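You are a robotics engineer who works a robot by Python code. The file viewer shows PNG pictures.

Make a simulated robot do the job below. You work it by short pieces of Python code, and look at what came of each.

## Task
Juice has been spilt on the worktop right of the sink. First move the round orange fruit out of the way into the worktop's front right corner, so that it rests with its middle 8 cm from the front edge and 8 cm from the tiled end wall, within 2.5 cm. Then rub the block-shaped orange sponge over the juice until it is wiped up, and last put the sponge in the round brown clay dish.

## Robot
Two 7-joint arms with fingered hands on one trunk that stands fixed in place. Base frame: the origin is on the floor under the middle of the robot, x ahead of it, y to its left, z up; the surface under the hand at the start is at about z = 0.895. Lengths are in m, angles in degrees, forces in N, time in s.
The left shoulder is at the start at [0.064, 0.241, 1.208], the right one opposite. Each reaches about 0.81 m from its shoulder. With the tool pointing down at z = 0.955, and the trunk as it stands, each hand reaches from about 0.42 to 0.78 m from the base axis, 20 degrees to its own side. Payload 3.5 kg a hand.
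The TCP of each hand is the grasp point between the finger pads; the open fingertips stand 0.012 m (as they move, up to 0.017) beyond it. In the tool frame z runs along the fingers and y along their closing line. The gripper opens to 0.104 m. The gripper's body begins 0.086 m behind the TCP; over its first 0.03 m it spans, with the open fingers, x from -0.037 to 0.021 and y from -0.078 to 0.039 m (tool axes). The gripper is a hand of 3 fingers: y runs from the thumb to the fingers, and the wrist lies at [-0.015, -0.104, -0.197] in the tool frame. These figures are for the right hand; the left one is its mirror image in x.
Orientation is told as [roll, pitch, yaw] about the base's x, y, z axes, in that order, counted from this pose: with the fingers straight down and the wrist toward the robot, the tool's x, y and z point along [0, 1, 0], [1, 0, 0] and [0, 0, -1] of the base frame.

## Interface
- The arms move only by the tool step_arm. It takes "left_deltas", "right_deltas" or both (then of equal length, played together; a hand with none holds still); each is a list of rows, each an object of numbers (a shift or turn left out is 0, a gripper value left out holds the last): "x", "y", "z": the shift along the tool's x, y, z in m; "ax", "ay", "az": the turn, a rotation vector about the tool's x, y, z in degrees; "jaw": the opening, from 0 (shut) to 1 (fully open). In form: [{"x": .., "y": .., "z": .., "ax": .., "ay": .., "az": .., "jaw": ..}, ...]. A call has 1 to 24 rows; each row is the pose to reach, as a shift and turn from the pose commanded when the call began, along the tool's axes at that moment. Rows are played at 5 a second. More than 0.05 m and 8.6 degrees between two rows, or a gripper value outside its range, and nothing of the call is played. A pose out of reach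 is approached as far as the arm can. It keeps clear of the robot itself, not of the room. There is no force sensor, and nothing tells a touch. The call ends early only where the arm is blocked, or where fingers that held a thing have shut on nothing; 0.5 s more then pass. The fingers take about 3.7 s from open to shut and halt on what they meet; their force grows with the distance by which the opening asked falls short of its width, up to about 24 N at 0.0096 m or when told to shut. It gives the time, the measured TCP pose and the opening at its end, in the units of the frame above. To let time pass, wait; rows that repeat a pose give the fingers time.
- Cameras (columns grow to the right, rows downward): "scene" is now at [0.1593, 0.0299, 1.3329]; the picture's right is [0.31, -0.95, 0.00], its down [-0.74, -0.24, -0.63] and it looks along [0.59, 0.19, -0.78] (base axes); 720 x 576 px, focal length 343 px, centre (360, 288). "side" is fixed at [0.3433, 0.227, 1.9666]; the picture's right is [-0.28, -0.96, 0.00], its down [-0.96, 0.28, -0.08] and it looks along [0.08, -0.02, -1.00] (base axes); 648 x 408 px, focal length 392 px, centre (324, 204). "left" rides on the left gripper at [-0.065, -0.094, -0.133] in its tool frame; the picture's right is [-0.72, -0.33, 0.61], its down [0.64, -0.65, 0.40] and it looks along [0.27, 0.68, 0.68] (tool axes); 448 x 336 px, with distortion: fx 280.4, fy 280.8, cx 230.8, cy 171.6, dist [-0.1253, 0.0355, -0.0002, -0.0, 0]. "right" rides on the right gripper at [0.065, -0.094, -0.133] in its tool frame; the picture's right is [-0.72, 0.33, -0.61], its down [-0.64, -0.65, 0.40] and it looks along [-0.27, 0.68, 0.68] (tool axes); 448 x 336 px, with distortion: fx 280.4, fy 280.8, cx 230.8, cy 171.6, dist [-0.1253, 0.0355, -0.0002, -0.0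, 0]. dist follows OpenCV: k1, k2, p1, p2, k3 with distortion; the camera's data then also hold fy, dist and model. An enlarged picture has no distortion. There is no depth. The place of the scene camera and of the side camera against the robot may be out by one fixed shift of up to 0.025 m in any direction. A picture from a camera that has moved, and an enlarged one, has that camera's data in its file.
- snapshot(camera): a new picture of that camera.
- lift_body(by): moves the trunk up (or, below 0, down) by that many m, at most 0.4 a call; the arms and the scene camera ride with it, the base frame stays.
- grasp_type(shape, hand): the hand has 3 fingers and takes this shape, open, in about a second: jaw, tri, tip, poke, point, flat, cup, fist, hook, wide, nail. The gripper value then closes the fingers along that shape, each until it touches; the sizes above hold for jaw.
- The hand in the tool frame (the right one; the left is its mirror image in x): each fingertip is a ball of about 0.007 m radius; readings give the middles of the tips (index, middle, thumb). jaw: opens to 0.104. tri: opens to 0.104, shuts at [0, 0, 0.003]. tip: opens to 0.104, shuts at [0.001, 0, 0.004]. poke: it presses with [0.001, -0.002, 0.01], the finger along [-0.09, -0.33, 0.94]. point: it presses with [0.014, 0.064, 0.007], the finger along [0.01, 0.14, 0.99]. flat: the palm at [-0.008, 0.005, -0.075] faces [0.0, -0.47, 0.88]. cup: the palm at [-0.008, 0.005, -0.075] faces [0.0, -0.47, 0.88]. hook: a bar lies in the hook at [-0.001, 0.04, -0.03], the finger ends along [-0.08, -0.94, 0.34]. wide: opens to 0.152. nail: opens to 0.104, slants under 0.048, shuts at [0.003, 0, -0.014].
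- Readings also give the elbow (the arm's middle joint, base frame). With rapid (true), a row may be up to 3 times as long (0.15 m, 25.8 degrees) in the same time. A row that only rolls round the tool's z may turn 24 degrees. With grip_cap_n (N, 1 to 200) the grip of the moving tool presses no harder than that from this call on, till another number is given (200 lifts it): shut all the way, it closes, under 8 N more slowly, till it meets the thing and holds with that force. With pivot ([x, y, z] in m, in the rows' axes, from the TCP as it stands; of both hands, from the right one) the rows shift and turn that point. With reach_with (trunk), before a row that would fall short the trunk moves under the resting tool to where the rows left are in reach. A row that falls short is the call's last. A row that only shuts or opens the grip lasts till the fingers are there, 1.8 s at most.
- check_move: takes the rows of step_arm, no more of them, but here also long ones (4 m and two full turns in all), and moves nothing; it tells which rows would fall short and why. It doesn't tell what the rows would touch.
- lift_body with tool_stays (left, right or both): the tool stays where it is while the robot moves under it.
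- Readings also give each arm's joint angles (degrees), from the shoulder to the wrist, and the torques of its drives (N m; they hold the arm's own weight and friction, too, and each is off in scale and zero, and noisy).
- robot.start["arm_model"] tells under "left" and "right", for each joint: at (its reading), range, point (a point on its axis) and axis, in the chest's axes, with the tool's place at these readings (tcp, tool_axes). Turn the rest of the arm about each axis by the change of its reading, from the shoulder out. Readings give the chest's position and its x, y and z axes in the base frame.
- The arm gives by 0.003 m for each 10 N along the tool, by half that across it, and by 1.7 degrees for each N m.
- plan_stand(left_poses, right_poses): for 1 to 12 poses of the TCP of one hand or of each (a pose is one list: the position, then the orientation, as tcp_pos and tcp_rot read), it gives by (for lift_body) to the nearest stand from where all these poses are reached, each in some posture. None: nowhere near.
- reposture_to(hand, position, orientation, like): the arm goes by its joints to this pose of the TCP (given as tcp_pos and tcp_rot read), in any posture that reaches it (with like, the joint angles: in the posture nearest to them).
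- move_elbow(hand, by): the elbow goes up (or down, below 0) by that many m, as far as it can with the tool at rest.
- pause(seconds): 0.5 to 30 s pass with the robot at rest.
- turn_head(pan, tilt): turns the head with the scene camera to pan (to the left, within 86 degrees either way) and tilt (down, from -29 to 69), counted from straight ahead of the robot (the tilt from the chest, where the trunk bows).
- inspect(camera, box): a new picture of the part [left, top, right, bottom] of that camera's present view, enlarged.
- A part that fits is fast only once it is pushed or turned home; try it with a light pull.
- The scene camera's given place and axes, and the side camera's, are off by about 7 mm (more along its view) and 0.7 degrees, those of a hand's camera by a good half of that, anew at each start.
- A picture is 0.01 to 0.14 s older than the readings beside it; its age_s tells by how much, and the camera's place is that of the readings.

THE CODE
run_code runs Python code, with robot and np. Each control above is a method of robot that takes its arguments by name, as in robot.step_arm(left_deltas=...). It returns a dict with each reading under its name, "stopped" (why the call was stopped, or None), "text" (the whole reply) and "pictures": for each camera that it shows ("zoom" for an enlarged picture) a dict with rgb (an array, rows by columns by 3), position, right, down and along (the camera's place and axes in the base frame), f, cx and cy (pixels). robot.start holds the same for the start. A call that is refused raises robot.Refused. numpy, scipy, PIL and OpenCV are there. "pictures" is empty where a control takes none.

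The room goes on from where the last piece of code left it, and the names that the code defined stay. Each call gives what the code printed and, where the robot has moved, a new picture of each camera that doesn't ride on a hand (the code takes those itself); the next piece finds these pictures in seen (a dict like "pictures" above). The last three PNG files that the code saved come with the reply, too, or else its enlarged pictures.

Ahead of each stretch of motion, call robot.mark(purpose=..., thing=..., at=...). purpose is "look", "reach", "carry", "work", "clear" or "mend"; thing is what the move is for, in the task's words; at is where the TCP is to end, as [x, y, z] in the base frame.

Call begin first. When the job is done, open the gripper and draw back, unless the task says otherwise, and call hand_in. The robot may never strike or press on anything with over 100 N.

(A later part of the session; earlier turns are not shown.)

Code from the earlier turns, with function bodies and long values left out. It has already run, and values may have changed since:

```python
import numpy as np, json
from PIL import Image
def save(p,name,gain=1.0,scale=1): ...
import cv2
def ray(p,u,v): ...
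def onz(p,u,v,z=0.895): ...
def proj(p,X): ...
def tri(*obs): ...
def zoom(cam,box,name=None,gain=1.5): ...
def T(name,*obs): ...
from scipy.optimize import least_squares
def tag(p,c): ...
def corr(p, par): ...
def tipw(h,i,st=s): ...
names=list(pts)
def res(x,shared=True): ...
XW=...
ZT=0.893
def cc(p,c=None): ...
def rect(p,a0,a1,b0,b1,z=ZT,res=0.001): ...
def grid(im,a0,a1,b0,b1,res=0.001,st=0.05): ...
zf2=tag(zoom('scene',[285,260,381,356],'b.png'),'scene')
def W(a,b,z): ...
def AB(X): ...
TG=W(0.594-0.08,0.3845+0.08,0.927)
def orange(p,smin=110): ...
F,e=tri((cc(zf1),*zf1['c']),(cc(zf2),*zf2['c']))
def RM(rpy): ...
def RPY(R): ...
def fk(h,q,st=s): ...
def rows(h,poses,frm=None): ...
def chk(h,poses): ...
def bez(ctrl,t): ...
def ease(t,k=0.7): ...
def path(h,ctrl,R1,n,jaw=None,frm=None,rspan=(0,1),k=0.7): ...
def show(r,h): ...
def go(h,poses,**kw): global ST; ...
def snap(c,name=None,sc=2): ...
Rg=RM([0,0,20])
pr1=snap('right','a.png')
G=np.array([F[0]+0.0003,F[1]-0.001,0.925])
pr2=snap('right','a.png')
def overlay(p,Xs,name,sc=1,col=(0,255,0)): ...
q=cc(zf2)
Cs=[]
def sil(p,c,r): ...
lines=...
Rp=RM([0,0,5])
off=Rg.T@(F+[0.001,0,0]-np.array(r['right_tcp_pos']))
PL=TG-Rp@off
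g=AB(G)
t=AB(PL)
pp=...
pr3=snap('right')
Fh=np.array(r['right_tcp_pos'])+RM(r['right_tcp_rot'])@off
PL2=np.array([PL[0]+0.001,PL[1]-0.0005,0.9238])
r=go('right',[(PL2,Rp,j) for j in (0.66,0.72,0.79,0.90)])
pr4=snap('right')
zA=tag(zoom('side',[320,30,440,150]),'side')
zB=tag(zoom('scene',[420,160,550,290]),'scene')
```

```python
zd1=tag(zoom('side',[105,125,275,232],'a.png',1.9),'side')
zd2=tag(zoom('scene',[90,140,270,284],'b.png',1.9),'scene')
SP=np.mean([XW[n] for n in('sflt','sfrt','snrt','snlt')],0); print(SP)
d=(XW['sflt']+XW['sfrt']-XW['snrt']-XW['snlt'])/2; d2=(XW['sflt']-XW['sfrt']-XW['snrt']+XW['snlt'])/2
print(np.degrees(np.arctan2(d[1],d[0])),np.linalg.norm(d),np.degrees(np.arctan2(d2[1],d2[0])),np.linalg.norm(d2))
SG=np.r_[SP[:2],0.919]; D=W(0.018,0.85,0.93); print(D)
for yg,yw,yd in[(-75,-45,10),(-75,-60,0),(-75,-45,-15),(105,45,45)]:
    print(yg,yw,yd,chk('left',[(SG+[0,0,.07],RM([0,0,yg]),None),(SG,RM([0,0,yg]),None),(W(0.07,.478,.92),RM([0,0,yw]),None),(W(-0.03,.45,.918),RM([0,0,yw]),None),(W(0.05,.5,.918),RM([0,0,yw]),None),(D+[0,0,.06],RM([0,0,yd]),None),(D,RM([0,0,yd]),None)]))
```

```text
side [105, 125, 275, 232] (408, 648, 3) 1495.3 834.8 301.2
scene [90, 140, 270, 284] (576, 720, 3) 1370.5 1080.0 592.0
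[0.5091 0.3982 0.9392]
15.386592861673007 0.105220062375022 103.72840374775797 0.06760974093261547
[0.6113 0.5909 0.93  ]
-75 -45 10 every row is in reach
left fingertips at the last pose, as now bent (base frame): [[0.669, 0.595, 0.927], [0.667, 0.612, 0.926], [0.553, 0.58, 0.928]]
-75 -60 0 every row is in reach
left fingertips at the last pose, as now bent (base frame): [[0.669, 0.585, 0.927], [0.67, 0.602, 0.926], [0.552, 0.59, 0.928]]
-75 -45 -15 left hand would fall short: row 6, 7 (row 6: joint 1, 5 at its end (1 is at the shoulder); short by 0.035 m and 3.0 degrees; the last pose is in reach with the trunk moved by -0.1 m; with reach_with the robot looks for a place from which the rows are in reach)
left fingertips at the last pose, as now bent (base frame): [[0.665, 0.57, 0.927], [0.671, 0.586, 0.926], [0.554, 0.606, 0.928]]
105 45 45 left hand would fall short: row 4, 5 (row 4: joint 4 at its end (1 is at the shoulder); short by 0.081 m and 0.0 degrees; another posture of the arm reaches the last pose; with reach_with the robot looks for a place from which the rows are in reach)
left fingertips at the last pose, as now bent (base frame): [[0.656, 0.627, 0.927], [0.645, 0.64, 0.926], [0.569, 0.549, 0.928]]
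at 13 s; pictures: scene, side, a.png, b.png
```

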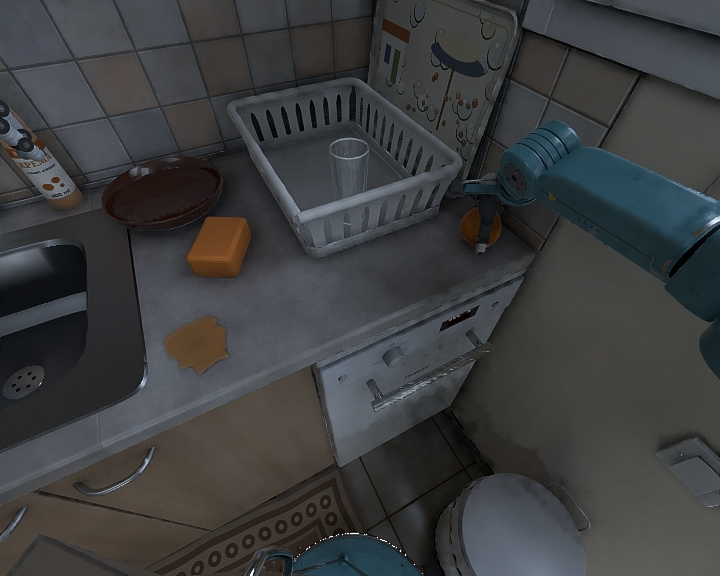

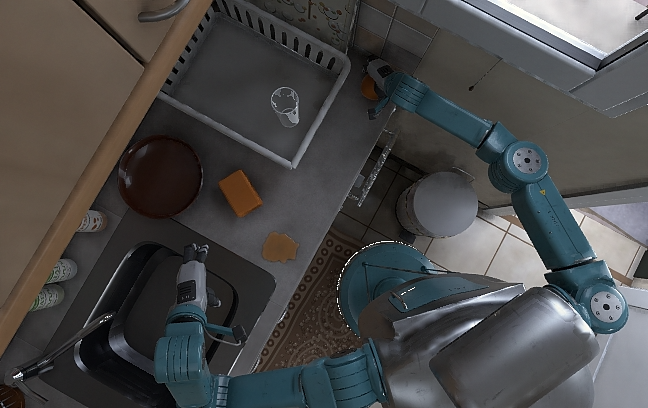

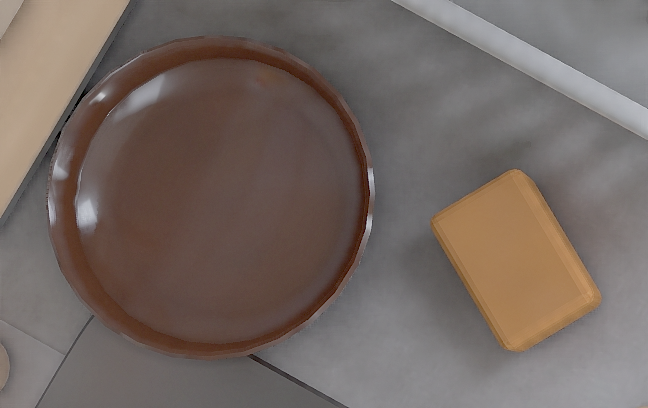

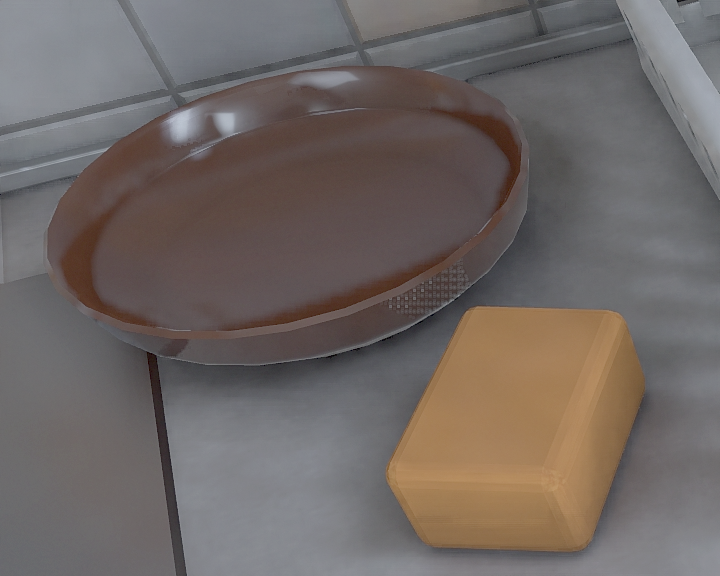

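```python
def fitc(obs,x0):
    def rr(x): return [np.linalg.norm(onz(cc(p),u,v,x[2])[:2]-x[:2])-x[3] for p,L in obs for u,v in L]
    so=least_squares(rr,x0); print(so.x,AB(so.x),np.abs(so.fun).max()); return so.x
RIM=fitc([(zd1,[(47,198),(210,36),(374,195),(205,358),(95,86),(326,84),(326,310),(94,313)]),(zd2,[(47,245),(100,157),(180,108),(365,66),(480,90),(528,155),(470,249),(385,300),(215,339),(90,313)])],[.61,.59,.93,.11])
FL=fitc([(zd1,[(76,200),(215,58),(362,200),(215,344),(108,115),(120,305)]),(zd2,[(93,265),(130,200),(200,152),(360,110),(460,120),(510,170),(120,312)])],[.61,.59,.90,.10])
# right hand back
RB=np.array([0.55,-0.03,1.06])
pr_=path('right',[PL2+[0,0,.09],PL2+[0,0,.12],RB],RM([0,0,5]),11)
for p,R,j in pr_: print(AB(p))
print(chk('right',pr_))
YG=-75.2; Rs=RM([0,0,YG]); SA=np.r_[SP[:2],0.985]
pl_=path('left',[[SA[0]-.01,SA[1]+.003,1.11],SA],Rs,14,rspan=(0,.9))
for p,R,j in pl_: print(AB(p),RPY(R))
print(chk('left',pl_))
robot.mark(purpose='clear',thing='round orange fruit',at=[float(v) for v in RB])
r=go('right',pr_)
zB=tag(zoom('scene',[420,160,550,290]),'scene'); overlay(zB,lines+sil(zB,np.r_[TG[:2],F[2]],0.0367),'b.png')
zA=tag(zoom('side',[320,30,440,150]),'side'); overlay(zA,lines+sil(zA,np.r_[TG[:2],F[2]],0.0367),'c.png')
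def fruitpos(p):
    cs,_=cv2.findContours(orange(p,120),cv2.RETR_EXTERNAL,cv2.CHAIN_APPROX_NONE); c=cv2.convexHull(max(cs,key=cv2.contourArea))[:,0]+.5
    M=cv2.moments(c.astype(np.float32)); return onz(cc(p),M['m10']/M['m00'],M['m01']/M['m00'],F[2])
fp=fruitpos(zA); print('fruit',fp,AB(fp))
if np.linalg.norm((fp-TG)[:2])<0.012:
    robot.mark(purpose='reach',thing='block-shaped orange sponge',at=[float(v) for v in SG])
    r=go('left',pl_)
    pl1=snap('left'); overlay(pl1,[XW[n] for n in names if n[0] in 'sbj'],'a.png',2)
```

```text
[0.6095 0.5893 0.9337 0.1139] [0.0178 0.8476 0.9337] 0.0020842825412111105
[0.6106 0.5905 0.9145 0.1017] [0.0177 0.8492 0.9145] 0.002165748266756598
[0.5145 0.4627 0.9339]
[0.5144 0.4626 0.9506]
[0.5136 0.4618 0.9724]
[0.5103 0.4587 0.9974]
[0.5005 0.4495 1.0214]
[0.4837 0.4337 1.0377]
[0.4648 0.4159 1.0472]
[0.4467 0.3989 1.0529]
[0.431  0.3842 1.0565]
[0.419  0.3729 1.0588]
[0.4117 0.366  1.06  ]
every row is in reach
right fingertips at the last pose, as now bent (base frame): [[0.603, -0.02, 1.056], [0.605, -0.038, 1.056], [0.495, -0.036, 1.057]]
[-0.0874  0.5635  1.1521] [ 0.      0.     -4.1193]
[-0.0752  0.5691  1.1485] [ 0.      0.     -9.1949]
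[-0.0595  0.5763  1.1432] [  0.       0.     -15.0465]
[-0.0411  0.5847  1.1361] [  0.       0.     -21.4935]
[-0.021   0.5939  1.1268] [  0.       0.     -28.3556]
[-0.0002  0.6035  1.1151] [  0.       0.     -35.4522]
[0.0201 0.6128 1.1007] [  0.      0.    -42.603]
[0.0385 0.6213 1.0837] [  0.       0.     -49.6275]
[0.0541 0.6285 1.0645] [  0.       0.     -56.3452]
[0.0658 0.6339 1.0443] [  0.       0.     -62.5757]
[0.0736 0.6376 1.0247] [  0.       0.     -68.1385]
[0.0781 0.6397 1.0073] [  0.       0.     -72.8533]
[0.0803 0.6408 0.9937] [  0.    0.  -75.2]
[0.0811 0.6412 0.985 ] [  0.    0.  -75.2]
every row is in reach
left fingertips at the last pose, as now bent (base frame): [[0.518, 0.34, 0.982], [0.534, 0.344, 0.981], [0.494, 0.455, 0.983]]
t 15.9 stopped None
  right tcp_pos [0.5499, -0.0315, 1.0606]
  right tcp_rot [0.0, -0.2, 5.0]
  right grip_width 0.0942
  right fingertips [[0.0061, 0.0537, 0.0034], [-0.0113, 0.0542, 0.0039], [0.0001, -0.0549, 0.0036]]
  right joint angles [98.7, 20.1, -82.7, 97.0, -122.8, 85.5, -108.9]
  right joint torques [19.29, -1.22, 7.54, -0.97, -0.62, -0.13, 0.0]
  right elbow [0.3606, -0.3162, 1.2195]
  chest [0.0441, -0.0002, 1.2095]
scene [420, 160, 550, 290] (576, 720, 3) 1518.1 -193.8 567.1
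side [320, 30, 440, 150] (408, 648, 3) 1333.8 133.6 591.6
fruit [ 0.6915 -0.033   0.9259] [0.5142 0.4635 0.9259]
t 19.1 stopped None
  left tcp_pos [0.5078, 0.3976, 0.9853]
  left tcp_rot [0.2, 0.1, -75.2]
  left grip_width 0.1036
  left fingertips [[-0.0059, 0.0583, 0.0037], [0.0109, 0.0597, 0.0036], [0.0, -0.0594, 0.002]]
  left joint angles [-57.2, 120.9, 42.0, 71.2, 150.9, -64.1, -88.0]
  left joint torques [8.85, 4.91, 7.39, -1.81, 0.72, -0.01, 0.08]
  left elbow [0.2262, 0.4867, 1.2632]
  chest [0.0441, -0.0003, 1.21]
at 19 s; pictures: scene, side, b.png, c.png, a.png
```

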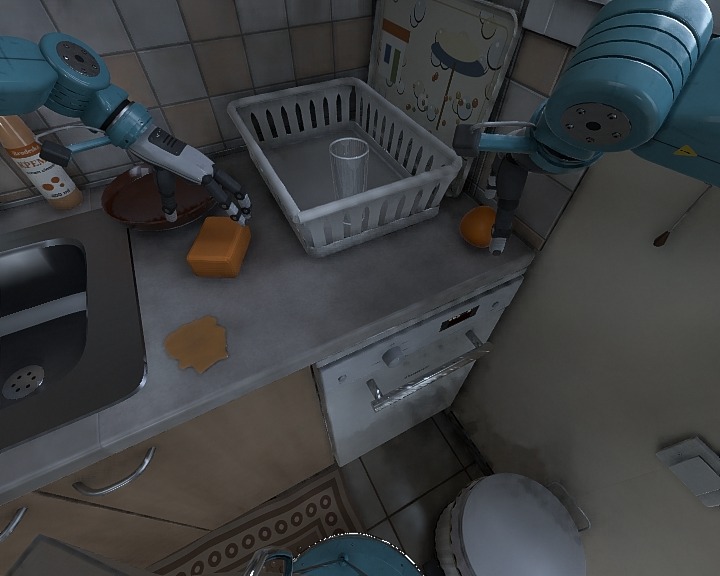

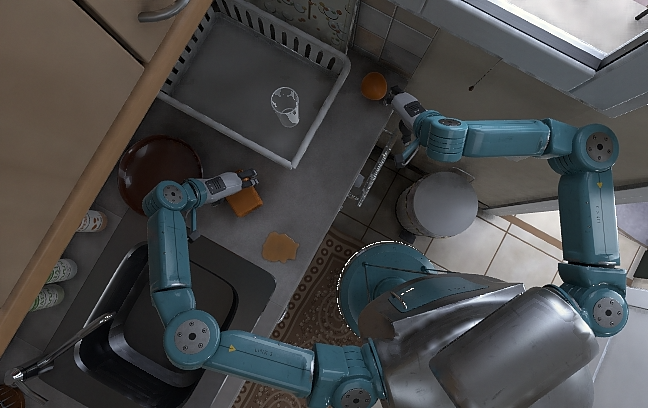

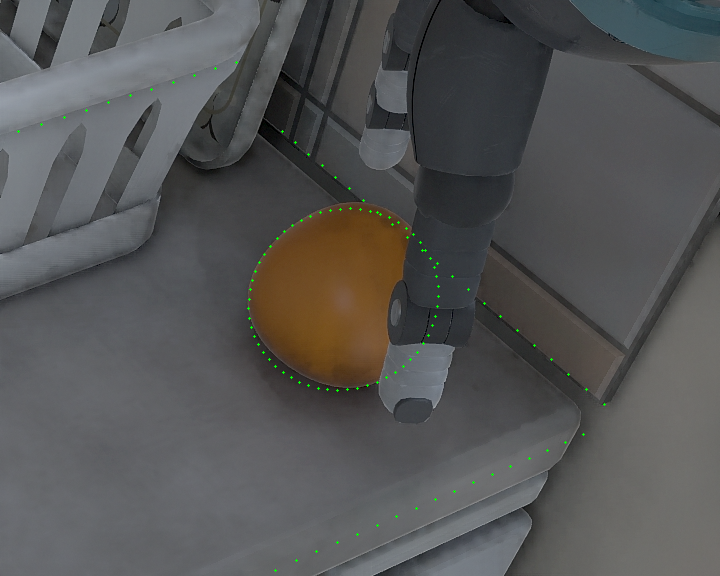

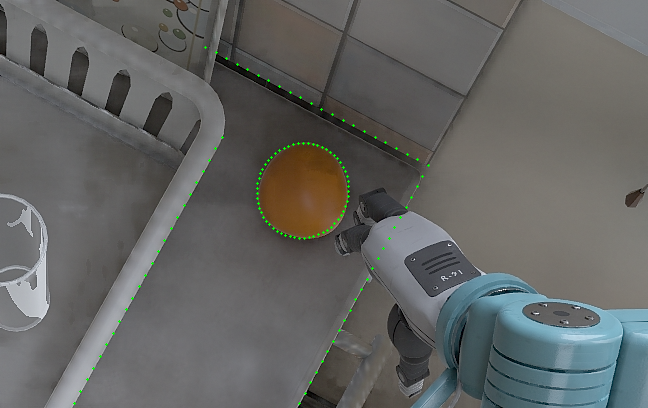

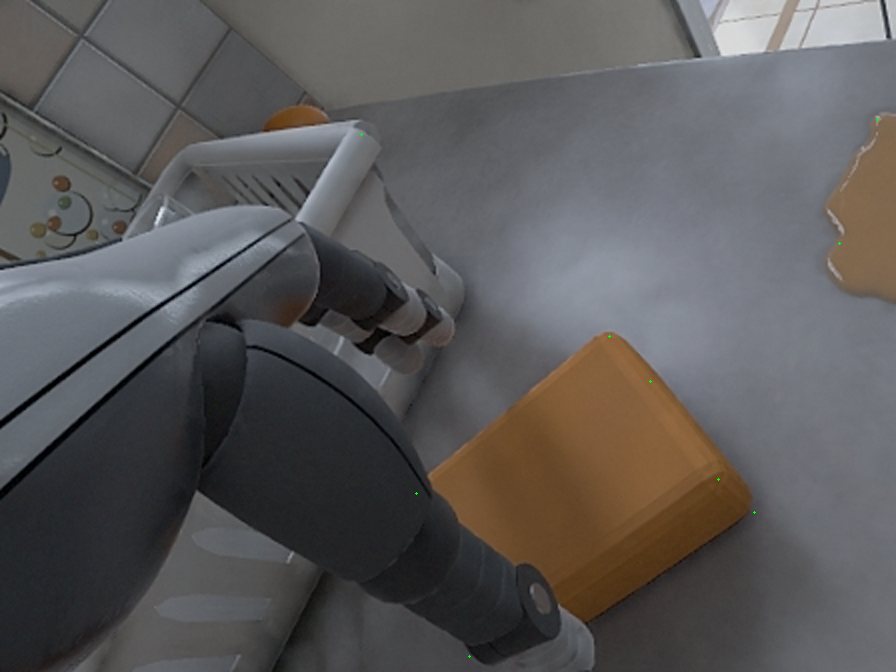

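```python
zj0=tag(zoom('scene',[130,290,270,402]),'scene'); zj0s=tag(zoom('side',[235,210,335,285]),'side')
SG=np.array([0.5085,0.397,0.920])
pl_=path('left',[SG],Rs,6,jaw=(1.0,0.9))
c1=chk('left',pl_); print(c1)
ok='every row' in c1
for yw,yd in[(-45,10),(-60,15),(-45,25)]:
    c=chk('left',[(SG,Rs,None),(W(0.07,.478,.925),RM([0,0,yw]),None),(W(-0.03,.45,.918),RM([0,0,yw]),None),(W(0.05,.5,.918),RM([0,0,yw]),None),(W(-0.03,.5,.918),RM([0,0,yw]),None),(D+[0,0,.06],RM([0,0,yd]),None),(D,RM([0,0,yd]),None)]); print(yw,yd,c)
if ok:
    r=go('left',pl_+[(SG,Rs,0.9),(SG,Rs,0.0)],grip_cap_n=18)
    pl2=snap('left'); overlay(pl2,[XW[n] for n in names if n[0] in 'sbj'],'a.png',2)
    zB=tag(zoom('scene',[150,170,310,298]),'scene'); overlay(zB,[XW[n] for n in names if n[0] in 'sbj'],'b.png')
```

```text
scene [130, 290, 270, 402] (576, 720, 3) 1762.1 1182.9 -10.3
side [235, 210, 335, 285] (408, 648, 3) 2134.1 536.2 -32.6
every row is in reach
left fingertips at the last pose, as now bent (base frame): [[0.517, 0.339, 0.917], [0.534, 0.342, 0.916], [0.493, 0.454, 0.918]]
-45 10 left hand would fall short: row 7 (row 7: joint 1, 5 at its end (1 is at the shoulder); short by 0.021 m and 0.0 degrees; another posture of the arm reaches the last pose; with reach_with the robot looks for a place from which the rows are in reach)
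left fingertips at the last pose, as now bent (base frame): [[0.669, 0.595, 0.927], [0.667, 0.612, 0.926], [0.553, 0.58, 0.928]]
-60 15 left hand would fall short: row 7 (row 7: joint 1, 5 at its end (1 is at the shoulder); short by 0.008 m and 0.0 degrees; another posture of the arm reaches the last pose; with reach_with the robot looks for a place from which the rows are in reach)
left fingertips at the last pose, as now bent (base frame): [[0.668, 0.6, 0.927], [0.665, 0.616, 0.926], [0.554, 0.575, 0.928]]
-45 25 every row is in reach
left fingertips at the last pose, as now bent (base frame): [[0.666, 0.61, 0.927], [0.66, 0.625, 0.926], [0.557, 0.566, 0.928]]
t 25.3 stopped None
  left tcp_pos [0.5084, 0.3968, 0.9196]
  left tcp_rot [0.2, 0.1, -75.2]
  left grip_width 0.0281
  left fingertips [[-0.0043, 0.0334, 0.0047], [0.0123, 0.0101, 0.0055], [-0.0035, -0.0213, 0.0011]]
  left joint angles [-66.7, 123.2, 41.3, 68.4, 156.1, -58.0, -95.6]
  left joint torques [9.27, 2.74, 6.6, -1.83, 0.64, -0.18, -0.02]
  left elbow [0.2397, 0.4857, 1.2381]
  chest [0.0444, 0.0008, 1.2117]
scene [150, 170, 310, 298] (576, 720, 3) 1541.9 945.0 531.0
at 26 s; pictures: scene, side, a.png, b.png
```

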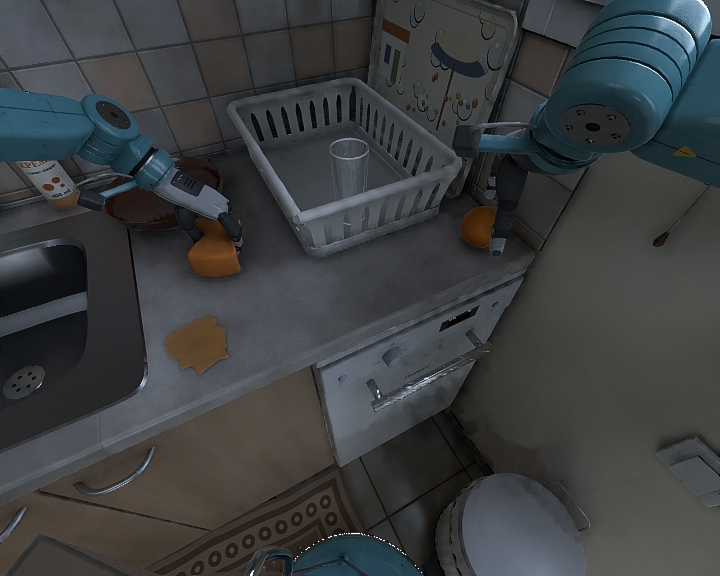

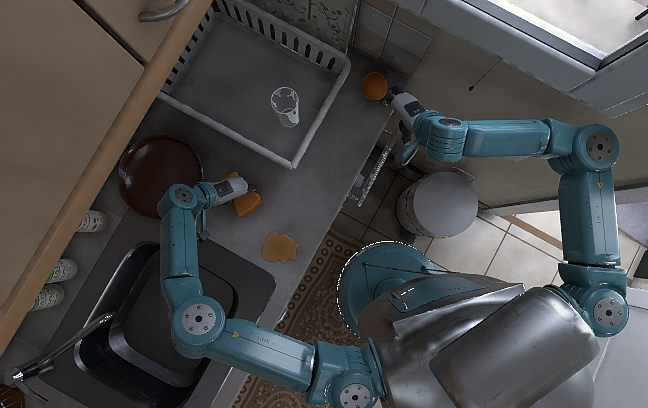

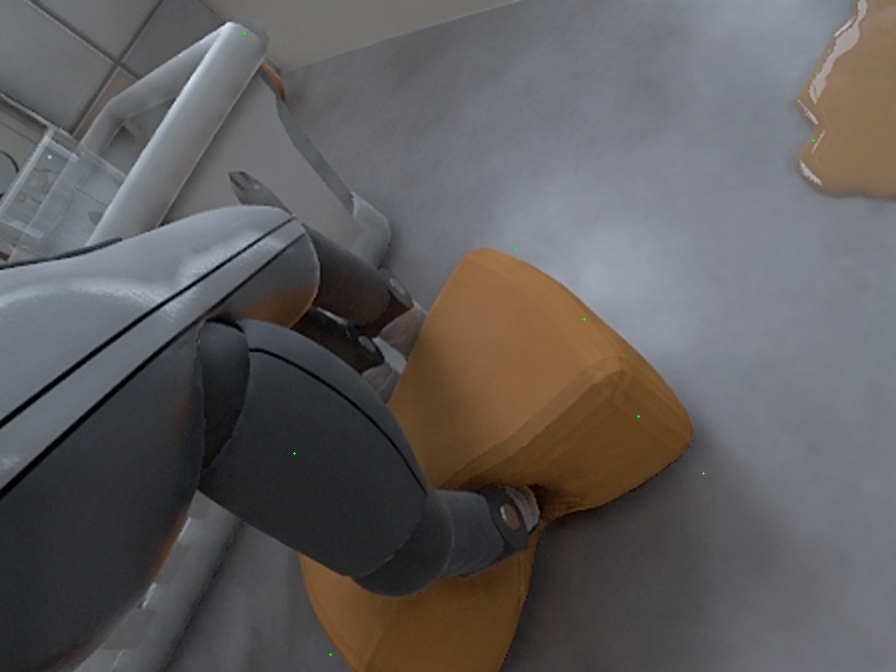

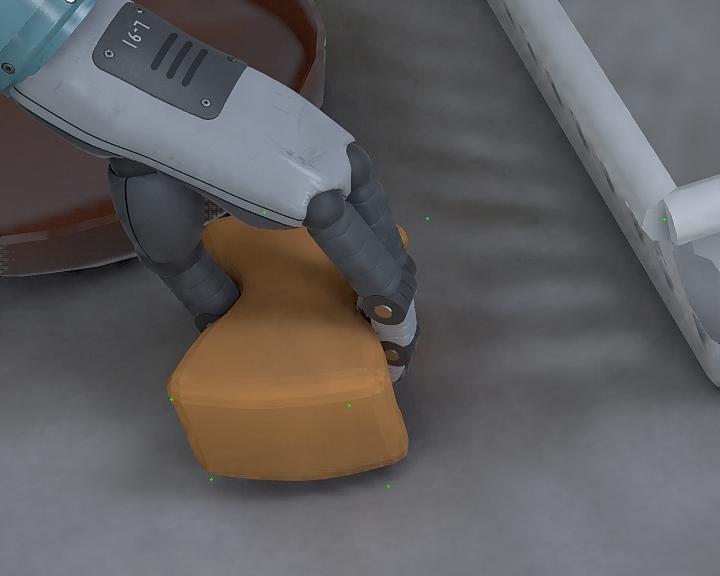

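```python
zC=tag(zoom('side',[195,155,295,230],'a.png'),'side')
for n,o in {'nlb':[(208,470),(692,437)],'nlt':[(168,388),(622,368)],'nrt':[(385,390),(478,250)],'flt':[(204,226),(305,590)]}.items():
    print(n,tri((cc(zB),*o[0]),(cc(pl2),o[1][0]/2,o[1][1]/2)))
for uv in[(208,470),(300,481),(407,459)]: print(onz(cc(zB),*uv,ZT))
zD=tag(zoom('scene',[170,200,266,290],'b.png'),'scene')
# juice outline
def juice(p,smin=45):
    m=orange(p,smin); cs,_=cv2.findContours(m,cv2.RETR_EXTERNAL,cv2.CHAIN_APPROX_NONE); c=max(cs,key=cv2.contourArea)[:,0]+.5
    return np.array([AB(onz(cc(p),u,v,0.892)) for u,v in c])
J=juice(zj0); J2=juice(zj0s); print(J.min(0),J.max(0),J2.min(0),J2.max(0))
bx=(-0.15,0.15,0.35,0.6)
Image.fromarray(np.hstack([grid(rect(cc(p),*bx,z=.892,res=.0005),*bx,res=.0005,st=.02) for p in (zj0,zj0s)])).save('c.png')
print(robot.snapshot(camera='left')['text'])
```

```text
side [195, 155, 295, 230] (408, 648, 3) 2134.1 753.8 266.6
nlb (array([0.4466, 0.4123, 0.9059]), [0.0003, 0.0003])
nlt (array([0.4469, 0.4101, 0.9502]), [0.0001, 0.0001])
nrt (array([0.4785, 0.344 , 0.9407]), [0.0008, 0.0008])
flt (array([0.5181, 0.4378, 0.967 ]), [0.0053, 0.0053])
[0.4544 0.4236 0.893 ]
[0.4607 0.3865 0.893 ]
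[0.4836 0.353  0.893 ]
scene [170, 200, 266, 290] (576, 720, 3) 2192.9 1268.8 563.2
[-0.0448  0.4273  0.892 ] [0.0436 0.5244 0.892 ] [-0.0609  0.2948  0.892 ] [0.1273 0.3856 0.892 ]
taken
at 26 s; pictures: a.png, b.png, c.png
```

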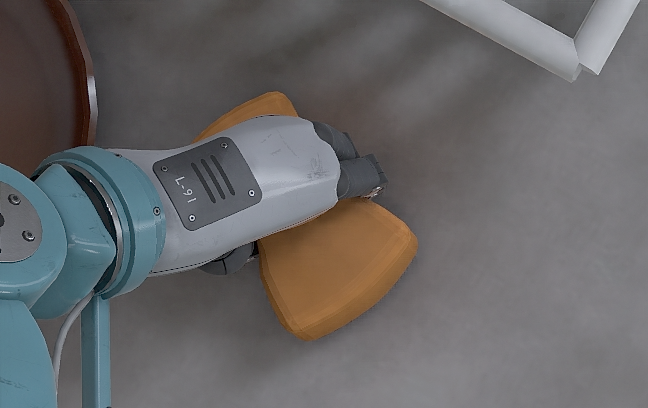

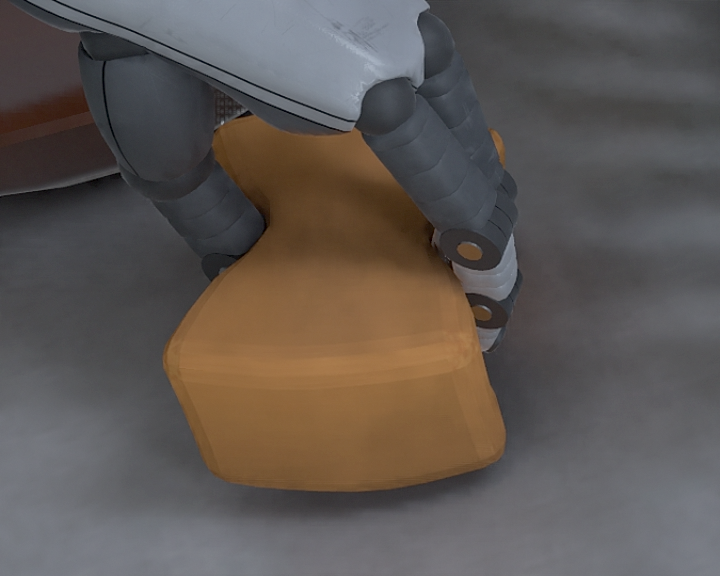

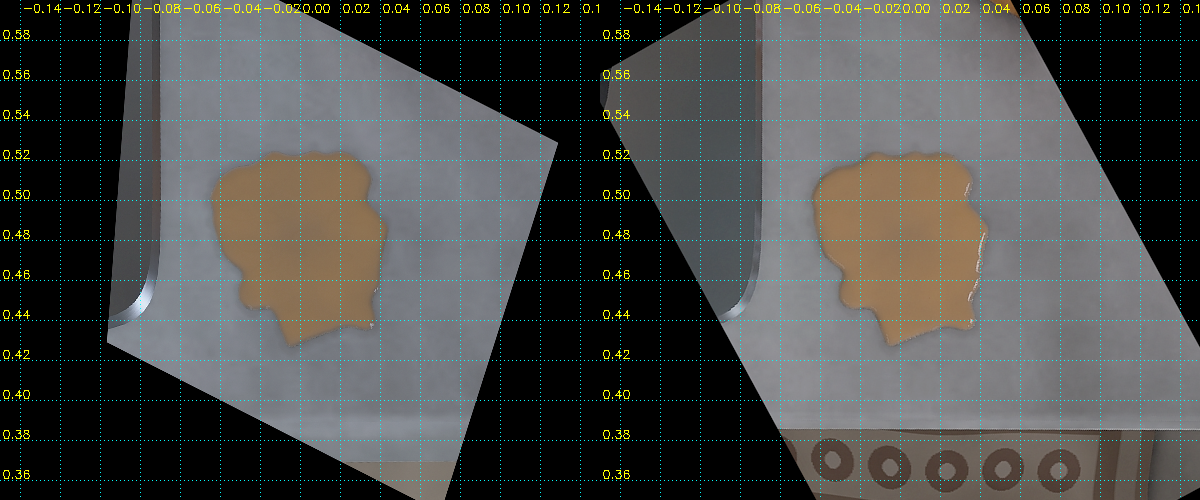

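```python
robot.mark(purpose='mend',thing='block-shaped orange sponge',at=[float(v) for v in SG])
r=go('left',[(SG,Rs,0.42)])
pl3=snap('left'); overlay(pl3,[XW[n] for n in names if n[0] in 'sbj'],'a.png',2)
zB=tag(zoom('scene',[150,170,310,298]),'scene'); overlay(zB,[XW[n] for n in names if n[0] in 'sbj'],'b.png')
zC=tag(zoom('side',[195,155,295,230],'c.png'),'side')
```

```text
t 26.9 stopped None
  left tcp_pos [0.5082, 0.3969, 0.9199]
  left tcp_rot [0.2, 0.1, -75.2]
  left grip_width 0.046
  left fingertips [[-0.0055, 0.0261, 0.0042], [0.0109, 0.0303, 0.0036], [0.0011, -0.0298, 0.0033]]
  left joint angles [-66.6, 123.1, 41.3, 68.5, 156.0, -58.0, -95.6]
  left joint torques [9.07, 3.39, 6.8, -1.93, 0.7, -0.2, 0.0]
  left elbow [0.2431, 0.4819, 1.2421]
  chest [0.0444, 0.0008, 1.2117]
scene [150, 170, 310, 298] (576, 720, 3) 1541.9 945.0 531.0
side [195, 155, 295, 230] (408, 648, 3) 2134.1 753.8 266.6
at 27 s; pictures: scene, side, a.png, b.png, c.png
```

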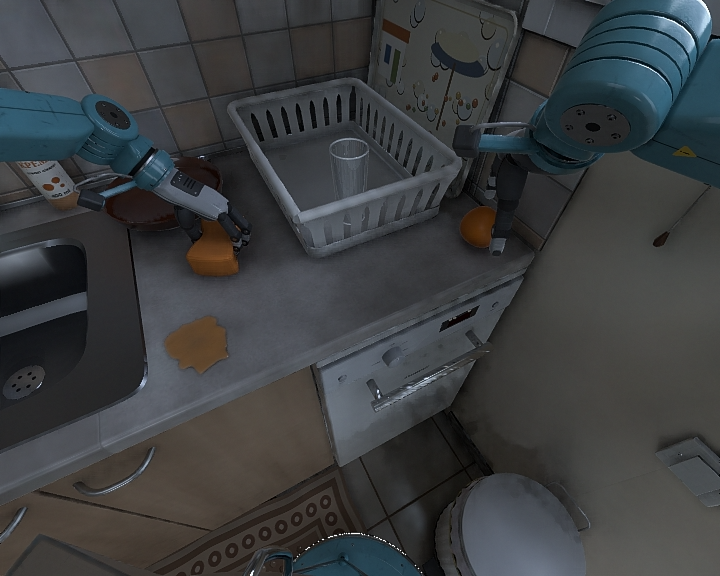

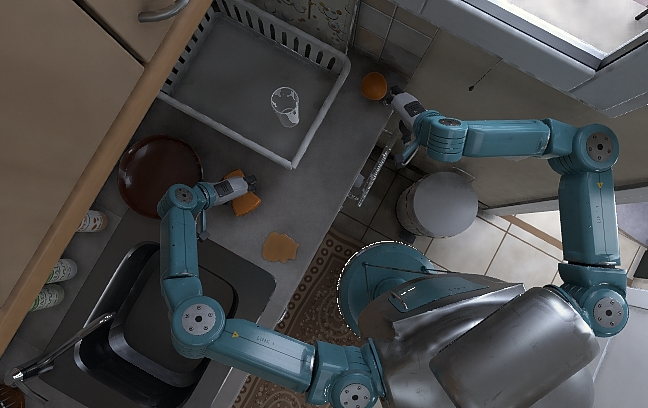

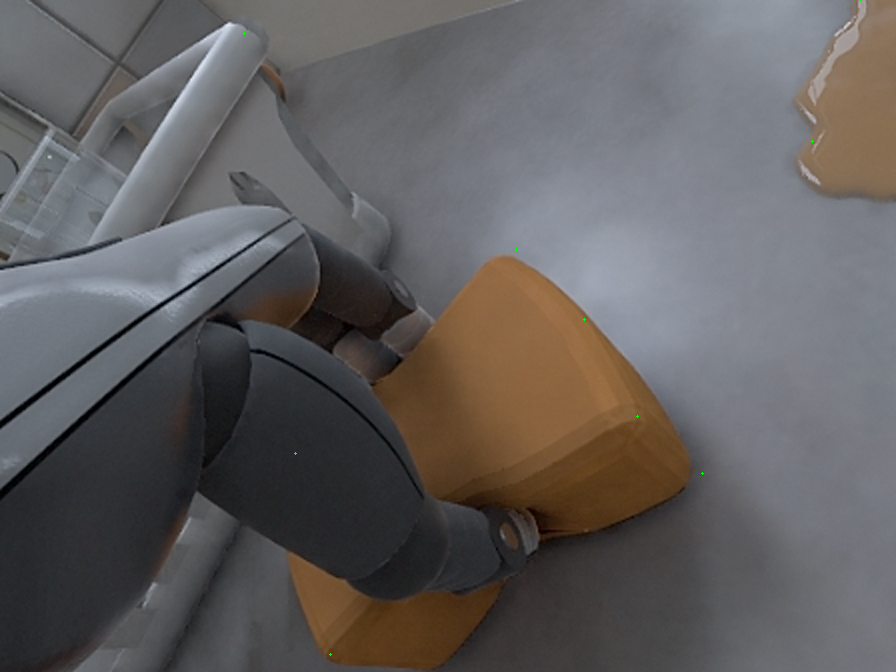

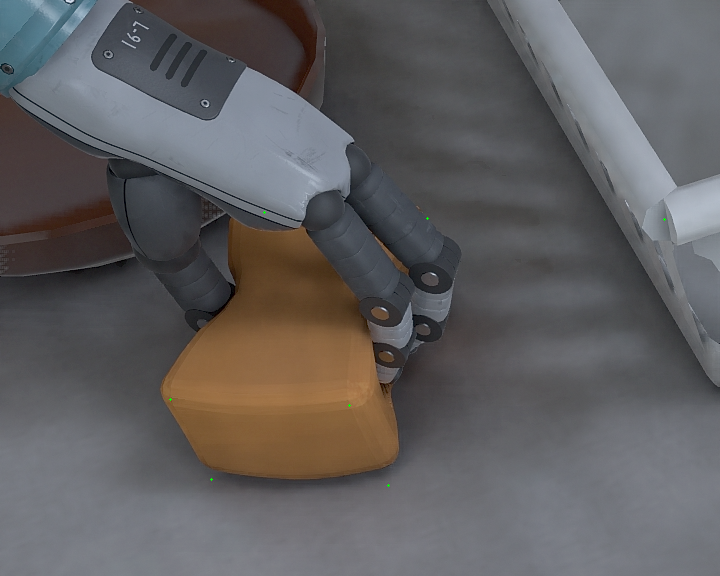

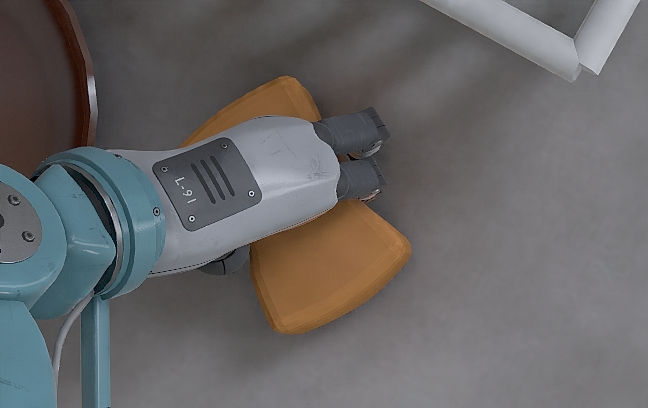

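```python
Rw=RM([0,0,-45]); ZW=0.914
W0=W(0.062,0.478,ZW)
pl_=path('left',[SG+[0,0,.06],W0+[0,0,.065],W0],Rw,13,rspan=(0.05,.85),k=0.9)
for p,R,j in pl_: print(AB(p),RPY(R)[2])
c1=chk('left',pl_+[(W(a,b,ZW),Rw,None) for a,b in[(-.028,.478),(-.028,.5),(.045,.5),(.045,.45),(-.028,.45)]]); print(c1)
if 'every row' in c1:
    robot.mark(purpose='carry',thing='block-shaped orange sponge',at=[float(v) for v in W0])
    r=go('left',pl_)
    pl4=snap('left','a.png')
    zB=tag(zoom('scene',[130,250,330,410],'b.png'),'scene')
    zC=tag(zoom('side',[225,185,345,285],'c.png'),'side')
```

```text
[0.0815 0.6396 0.9247] -74.55006843493969
[0.0811 0.6364 0.9345] -72.29008358343766
[0.0799 0.6269 0.9458] -69.53395342014679
[0.078  0.6111 0.9551] -66.41054685722007
[0.0756 0.5911 0.9611] -63.04873280681042
[0.0729 0.5689 0.9638] -59.57738018107078
[0.0702 0.546  0.9631] -56.125357892154085
[0.0675 0.524  0.959 ] -52.82153485221326
[0.0652 0.5045 0.9514] -49.79477997340123
[0.0634 0.4896 0.9408] -47.17396216787096
[0.0624 0.4811 0.9286] -45.08795034777538
[0.062  0.4783 0.9187] -45.00000000000001
[0.062 0.478 0.914] -45.00000000000001
every row is in reach
left fingertips at the last pose, as now bent (base frame): [[0.311, 0.316, 0.911], [0.325, 0.326, 0.911], [0.28, 0.356, 0.911]]
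t 30.2 stopped None
  left tcp_pos [0.381, 0.2956, 0.9156]
  left tcp_rot [0.1, -0.1, -45.2]
  left grip_width 0.0391
  left fingertips [[-0.0053, 0.0262, 0.0042], [0.011, 0.0282, 0.0037], [0.0009, -0.0285, 0.0027]]
  left joint angles [-28.5, 130.7, -8.4, 128.5, 114.9, 5.8, -21.3]
  left joint torques [5.32, 7.19, 4.04, -0.43, 0.18, 0.39, -0.02]
  left elbow [0.1995, 0.4731, 1.35]
  chest [0.0442, 0.0006, 1.2117]
scene [130, 250, 330, 410] (576, 720, 3) 1233.5 828.0 136.8
side [225, 185, 345, 285] (408, 648, 3) 1600.6 483.1 77.5
at 30 s; pictures: scene, side, a.png, b.png, c.png
```

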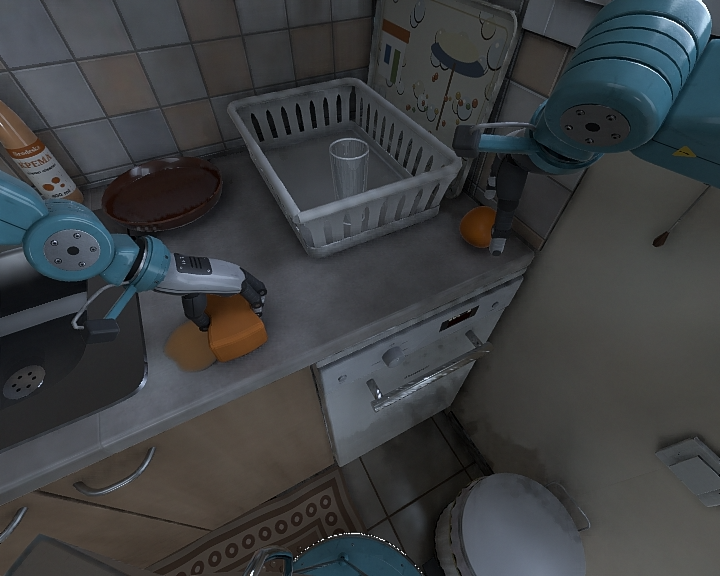

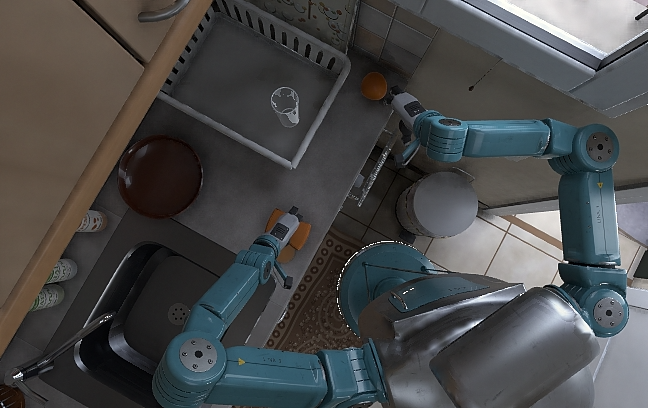

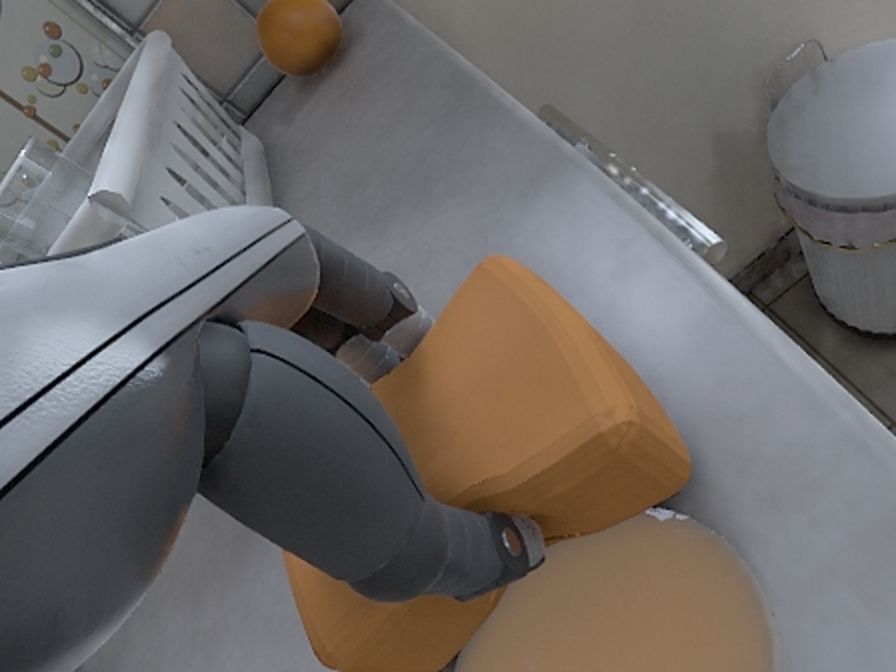

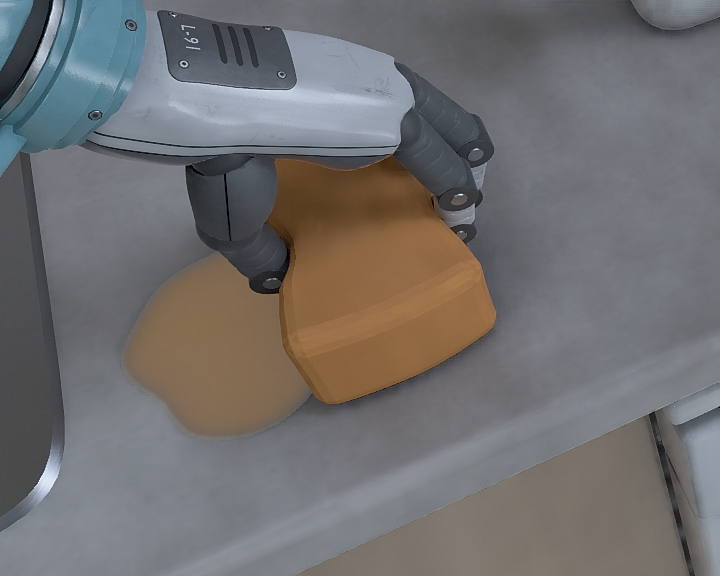

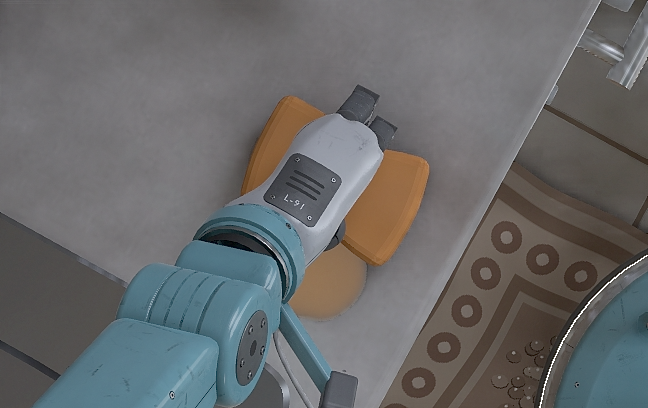

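```python
def loop(a0,a1,b0,db,n,z):
    out=[]
    for i in range(1,n+1):
        t=2*np.pi*i/n
        out.append((W((a0+a1)/2+(a0-a1)/2*np.cos(t),b0+db*np.sin(t),z),Rw,None))
    return out
pl_=loop(0.062,-0.029,0.478,0.008,22,0.9135)
c1=chk('left',pl_); print(c1)
if 'every row' in c1:
    robot.mark(purpose='work',thing='spilt juice',at=[float(v) for v in pl_[-1][0]])
    r=go('left',pl_)
    pl5=snap('left','a.png')
    zB=tag(zoom('scene',[110,250,310,410],'b.png'),'scene')
    zC=tag(zoom('side',[225,185,345,285],'c.png'),'side')
```

```text
every row is in reach
left fingertips at the last pose, as now bent (base frame): [[0.394, 0.273, 0.909], [0.408, 0.283, 0.909], [0.36, 0.317, 0.91]]
t 34.8 stopped None
  left tcp_pos [0.3808, 0.2967, 0.9132]
  left tcp_rot [0.0, 0.0, -45.2]
  left grip_width 0.0387
  left fingertips [[-0.0053, 0.0262, 0.0042], [0.011, 0.0282, 0.0037], [0.0009, -0.0285, 0.0027]]
  left joint angles [-29.1, 130.7, -8.1, 128.2, 115.4, 5.8, -22.0]
  left joint torques [6.14, 6.28, 4.45, -0.94, 0.02, 0.49, 0.03]
  left elbow [0.2029, 0.471, 1.3434]
  chest [0.0442, 0.0008, 1.2117]
scene [110, 250, 310, 410] (576, 720, 3) 1233.5 900.0 136.8
side [225, 185, 345, 285] (408, 648, 3) 1600.6 483.1 77.5
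at 35 s; pictures: scene, side, a.png, b.png, c.png
```

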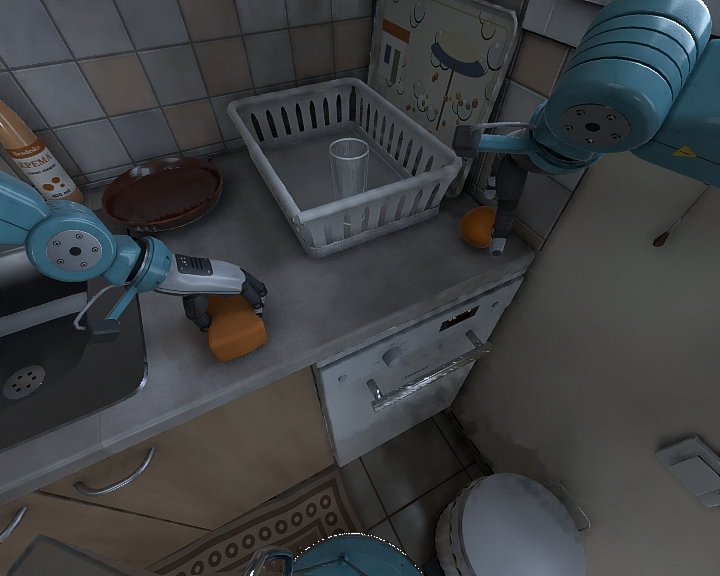

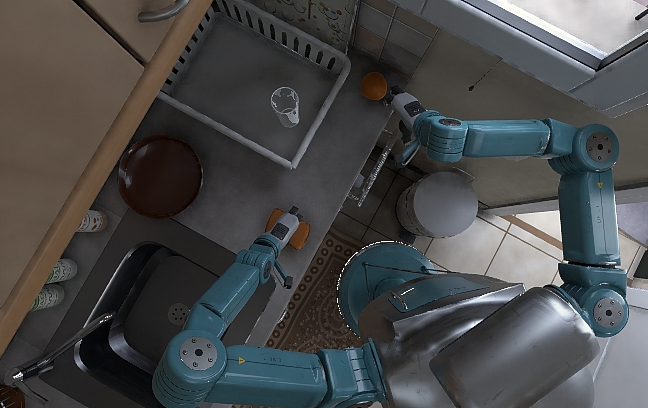

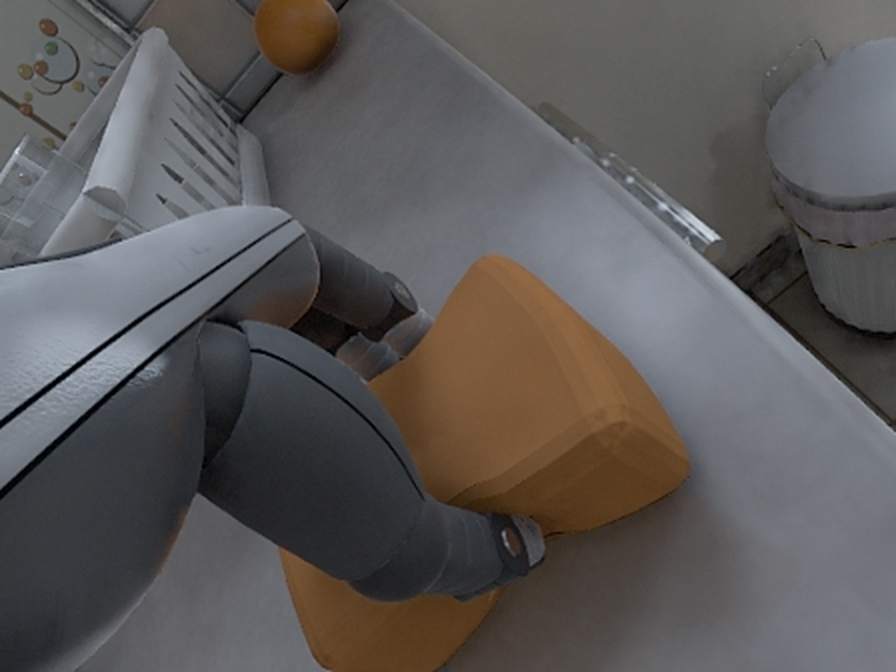

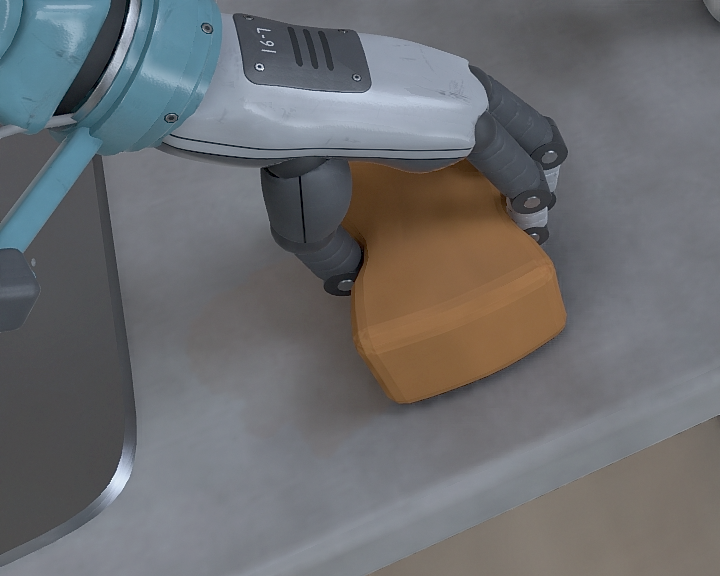

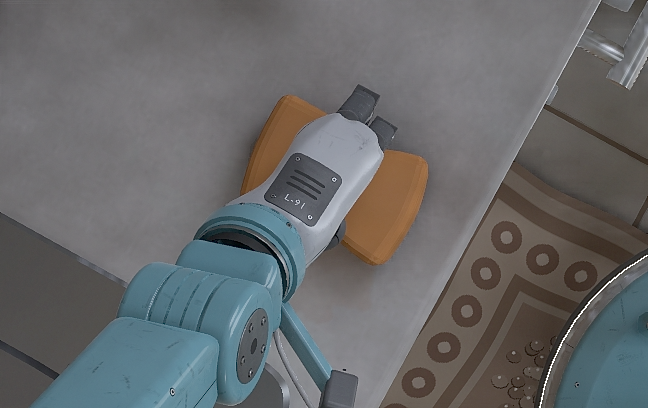

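```python
bx=(-0.12,0.16,0.36,0.60)
def chroma(p,bx=bx):
    im=rect(cc(p),*bx,z=.892,res=.0005).astype(np.float32); im=cv2.GaussianBlur(im,(0,0),2.5)
    c=(im[...,0]-im[...,2])/(im.mean(-1)+1)
    g=np.clip((c+0.05)/0.25*255,0,255).astype(np.uint8)
    return grid(cv2.applyColorMap(g,cv2.COLORMAP_INFERNO)[...,::-1].copy(),*bx,res=.0005,st=.04)
ch1=chroma(zB)
l1=loop(0.062,-0.031,0.478,0.022,20,0.913)
l2=[(W(0.0155+0.0465*np.cos(t),0.478+0.014*np.sin(t)-0.012*np.sin(t/2)**2-0.008*max(0,-np.sin(t)),0.913),Rw,None) for t in 2*np.pi*np.arange(1,21)/20]
c1=chk('left',l1); c2=chk('left',l2); print(c1,c2)
if 'every row' in c1 and 'every row' in c2:
    robot.mark(purpose='work',thing='spilt juice',at=[float(v) for v in l2[-1][0]])
    r=go('left',l1)
    if r['stopped'] is None: r=go('left',l2)
    pl6=snap('left','a.png')
    zB=tag(zoom('scene',[110,250,310,410],'b.png'),'scene')
    ch2=chroma(zB)
    Image.fromarray(np.hstack([chroma(zj0),ch1,ch2])).save('c.png')
```

```text
Traceback (most recent call last):
  File "code22", line 7, in <module>
    ch1=chroma(zB)
  File "code22", line 6, in chroma
    return grid(cv2.applyColorMap(g,cv2.COLORMAP_INFERNO)[...,::-1].copy(),*bx,res=.0005,st=.04)
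  File "code7", line 20, in grid
    u=int(round((a-a0)/res)); im[::4,u]=[0,255,255]; cv2.putText(im,'%.2f'%a,(u+2,12),0,.4,(255,255,0))
                              ~~^^^^^^^
IndexError: index 560 is out of bounds for axis 1 with size 560
at 35 s; pictures: none, as the robot has not moved
```

```python
bx=(-0.11,0.15,0.365,0.595)
def chroma(p,bx=bx):
    im=rect(cc(p),*bx,z=.892,res=.0005).astype(np.float32); im=cv2.GaussianBlur(im,(0,0),2.5)
    c=(im[...,0]-im[...,2])/(im.mean(-1)+1)
    g=np.clip((c+0.08)/0.25*255,0,255).astype(np.uint8)
    return grid(cv2.applyColorMap(g,cv2.COLORMAP_INFERNO)[...,::-1].copy(),*bx,res=.0005,st=.04)
ch1=chroma(zB); ch0=chroma(zj0)
l1=loop(0.062,-0.031,0.478,0.022,20,0.913)
l2=loop(0.062,-0.031,0.470,0.016,20,0.913)
c1=chk('left',l1); c2=chk('left',l2); print(c1,c2)
if 'every row' in c1 and 'every row' in c2:
    robot.mark(purpose='work',thing='spilt juice',at=[float(v) for v in l2[-1][0]])
    r=go('left',l1)
    if r['stopped'] is None: r=go('left',l2)
    pl6=snap('left','a.png')
    zB=tag(zoom('scene',[110,250,310,410],'b.png'),'scene')
    ch2=chroma(zB)
    Image.fromarray(np.hstack([ch0,ch1,ch2])).save('c.png')
```

```text
every row is in reach
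left fingertips at the last pose, as now bent (base frame): [[0.394, 0.273, 0.909], [0.408, 0.283, 0.909], [0.36, 0.317, 0.91]] every row is in reach
left fingertips at the last pose, as now bent (base frame): [[0.389, 0.267, 0.909], [0.402, 0.278, 0.909], [0.355, 0.311, 0.91]]
t 39.2 stopped None
  left tcp_pos [0.3794, 0.2958, 0.9133]
  left tcp_rot [0.1, 0.0, -45.2]
  left grip_width 0.0387
  left fingertips [[-0.0053, 0.0262, 0.0042], [0.011, 0.0282, 0.0037], [-0.0005, -0.029, 0.0025]]
  left joint angles [-28.5, 129.1, -7.8, 128.4, 123.8, 4.6, -31.2]
  left joint torques [5.56, 6.72, 4.43, -0.61, 0.03, 0.57, -0.05]
  left elbow [0.1957, 0.4767, 1.3431]
  chest [0.0444, 0.0009, 1.2113]
t 43.5 stopped None
  left tcp_pos [0.3743, 0.2912, 0.913]
  left tcp_rot [0.1, -0.2, -45.2]
  left grip_width 0.0387
  left fingertips [[-0.0053, 0.0262, 0.0042], [0.011, 0.0282, 0.0037], [0.0018, -0.0291, 0.0037]]
  left joint angles [-28.7, 130.2, -8.2, 130.0, 129.9, 6.5, -36.8]
  left joint torques [5.93, 6.38, 4.49, -0.64, 0.0, 0.43, -0.04]
  left elbow [0.1959, 0.473, 1.3472]
  chest [0.0443, 0.0009, 1.2117]
scene [110, 250, 310, 410] (576, 720, 3) 1233.5 900.0 136.8
at 44 s; pictures: scene, side, a.png, b.png, c.png
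```

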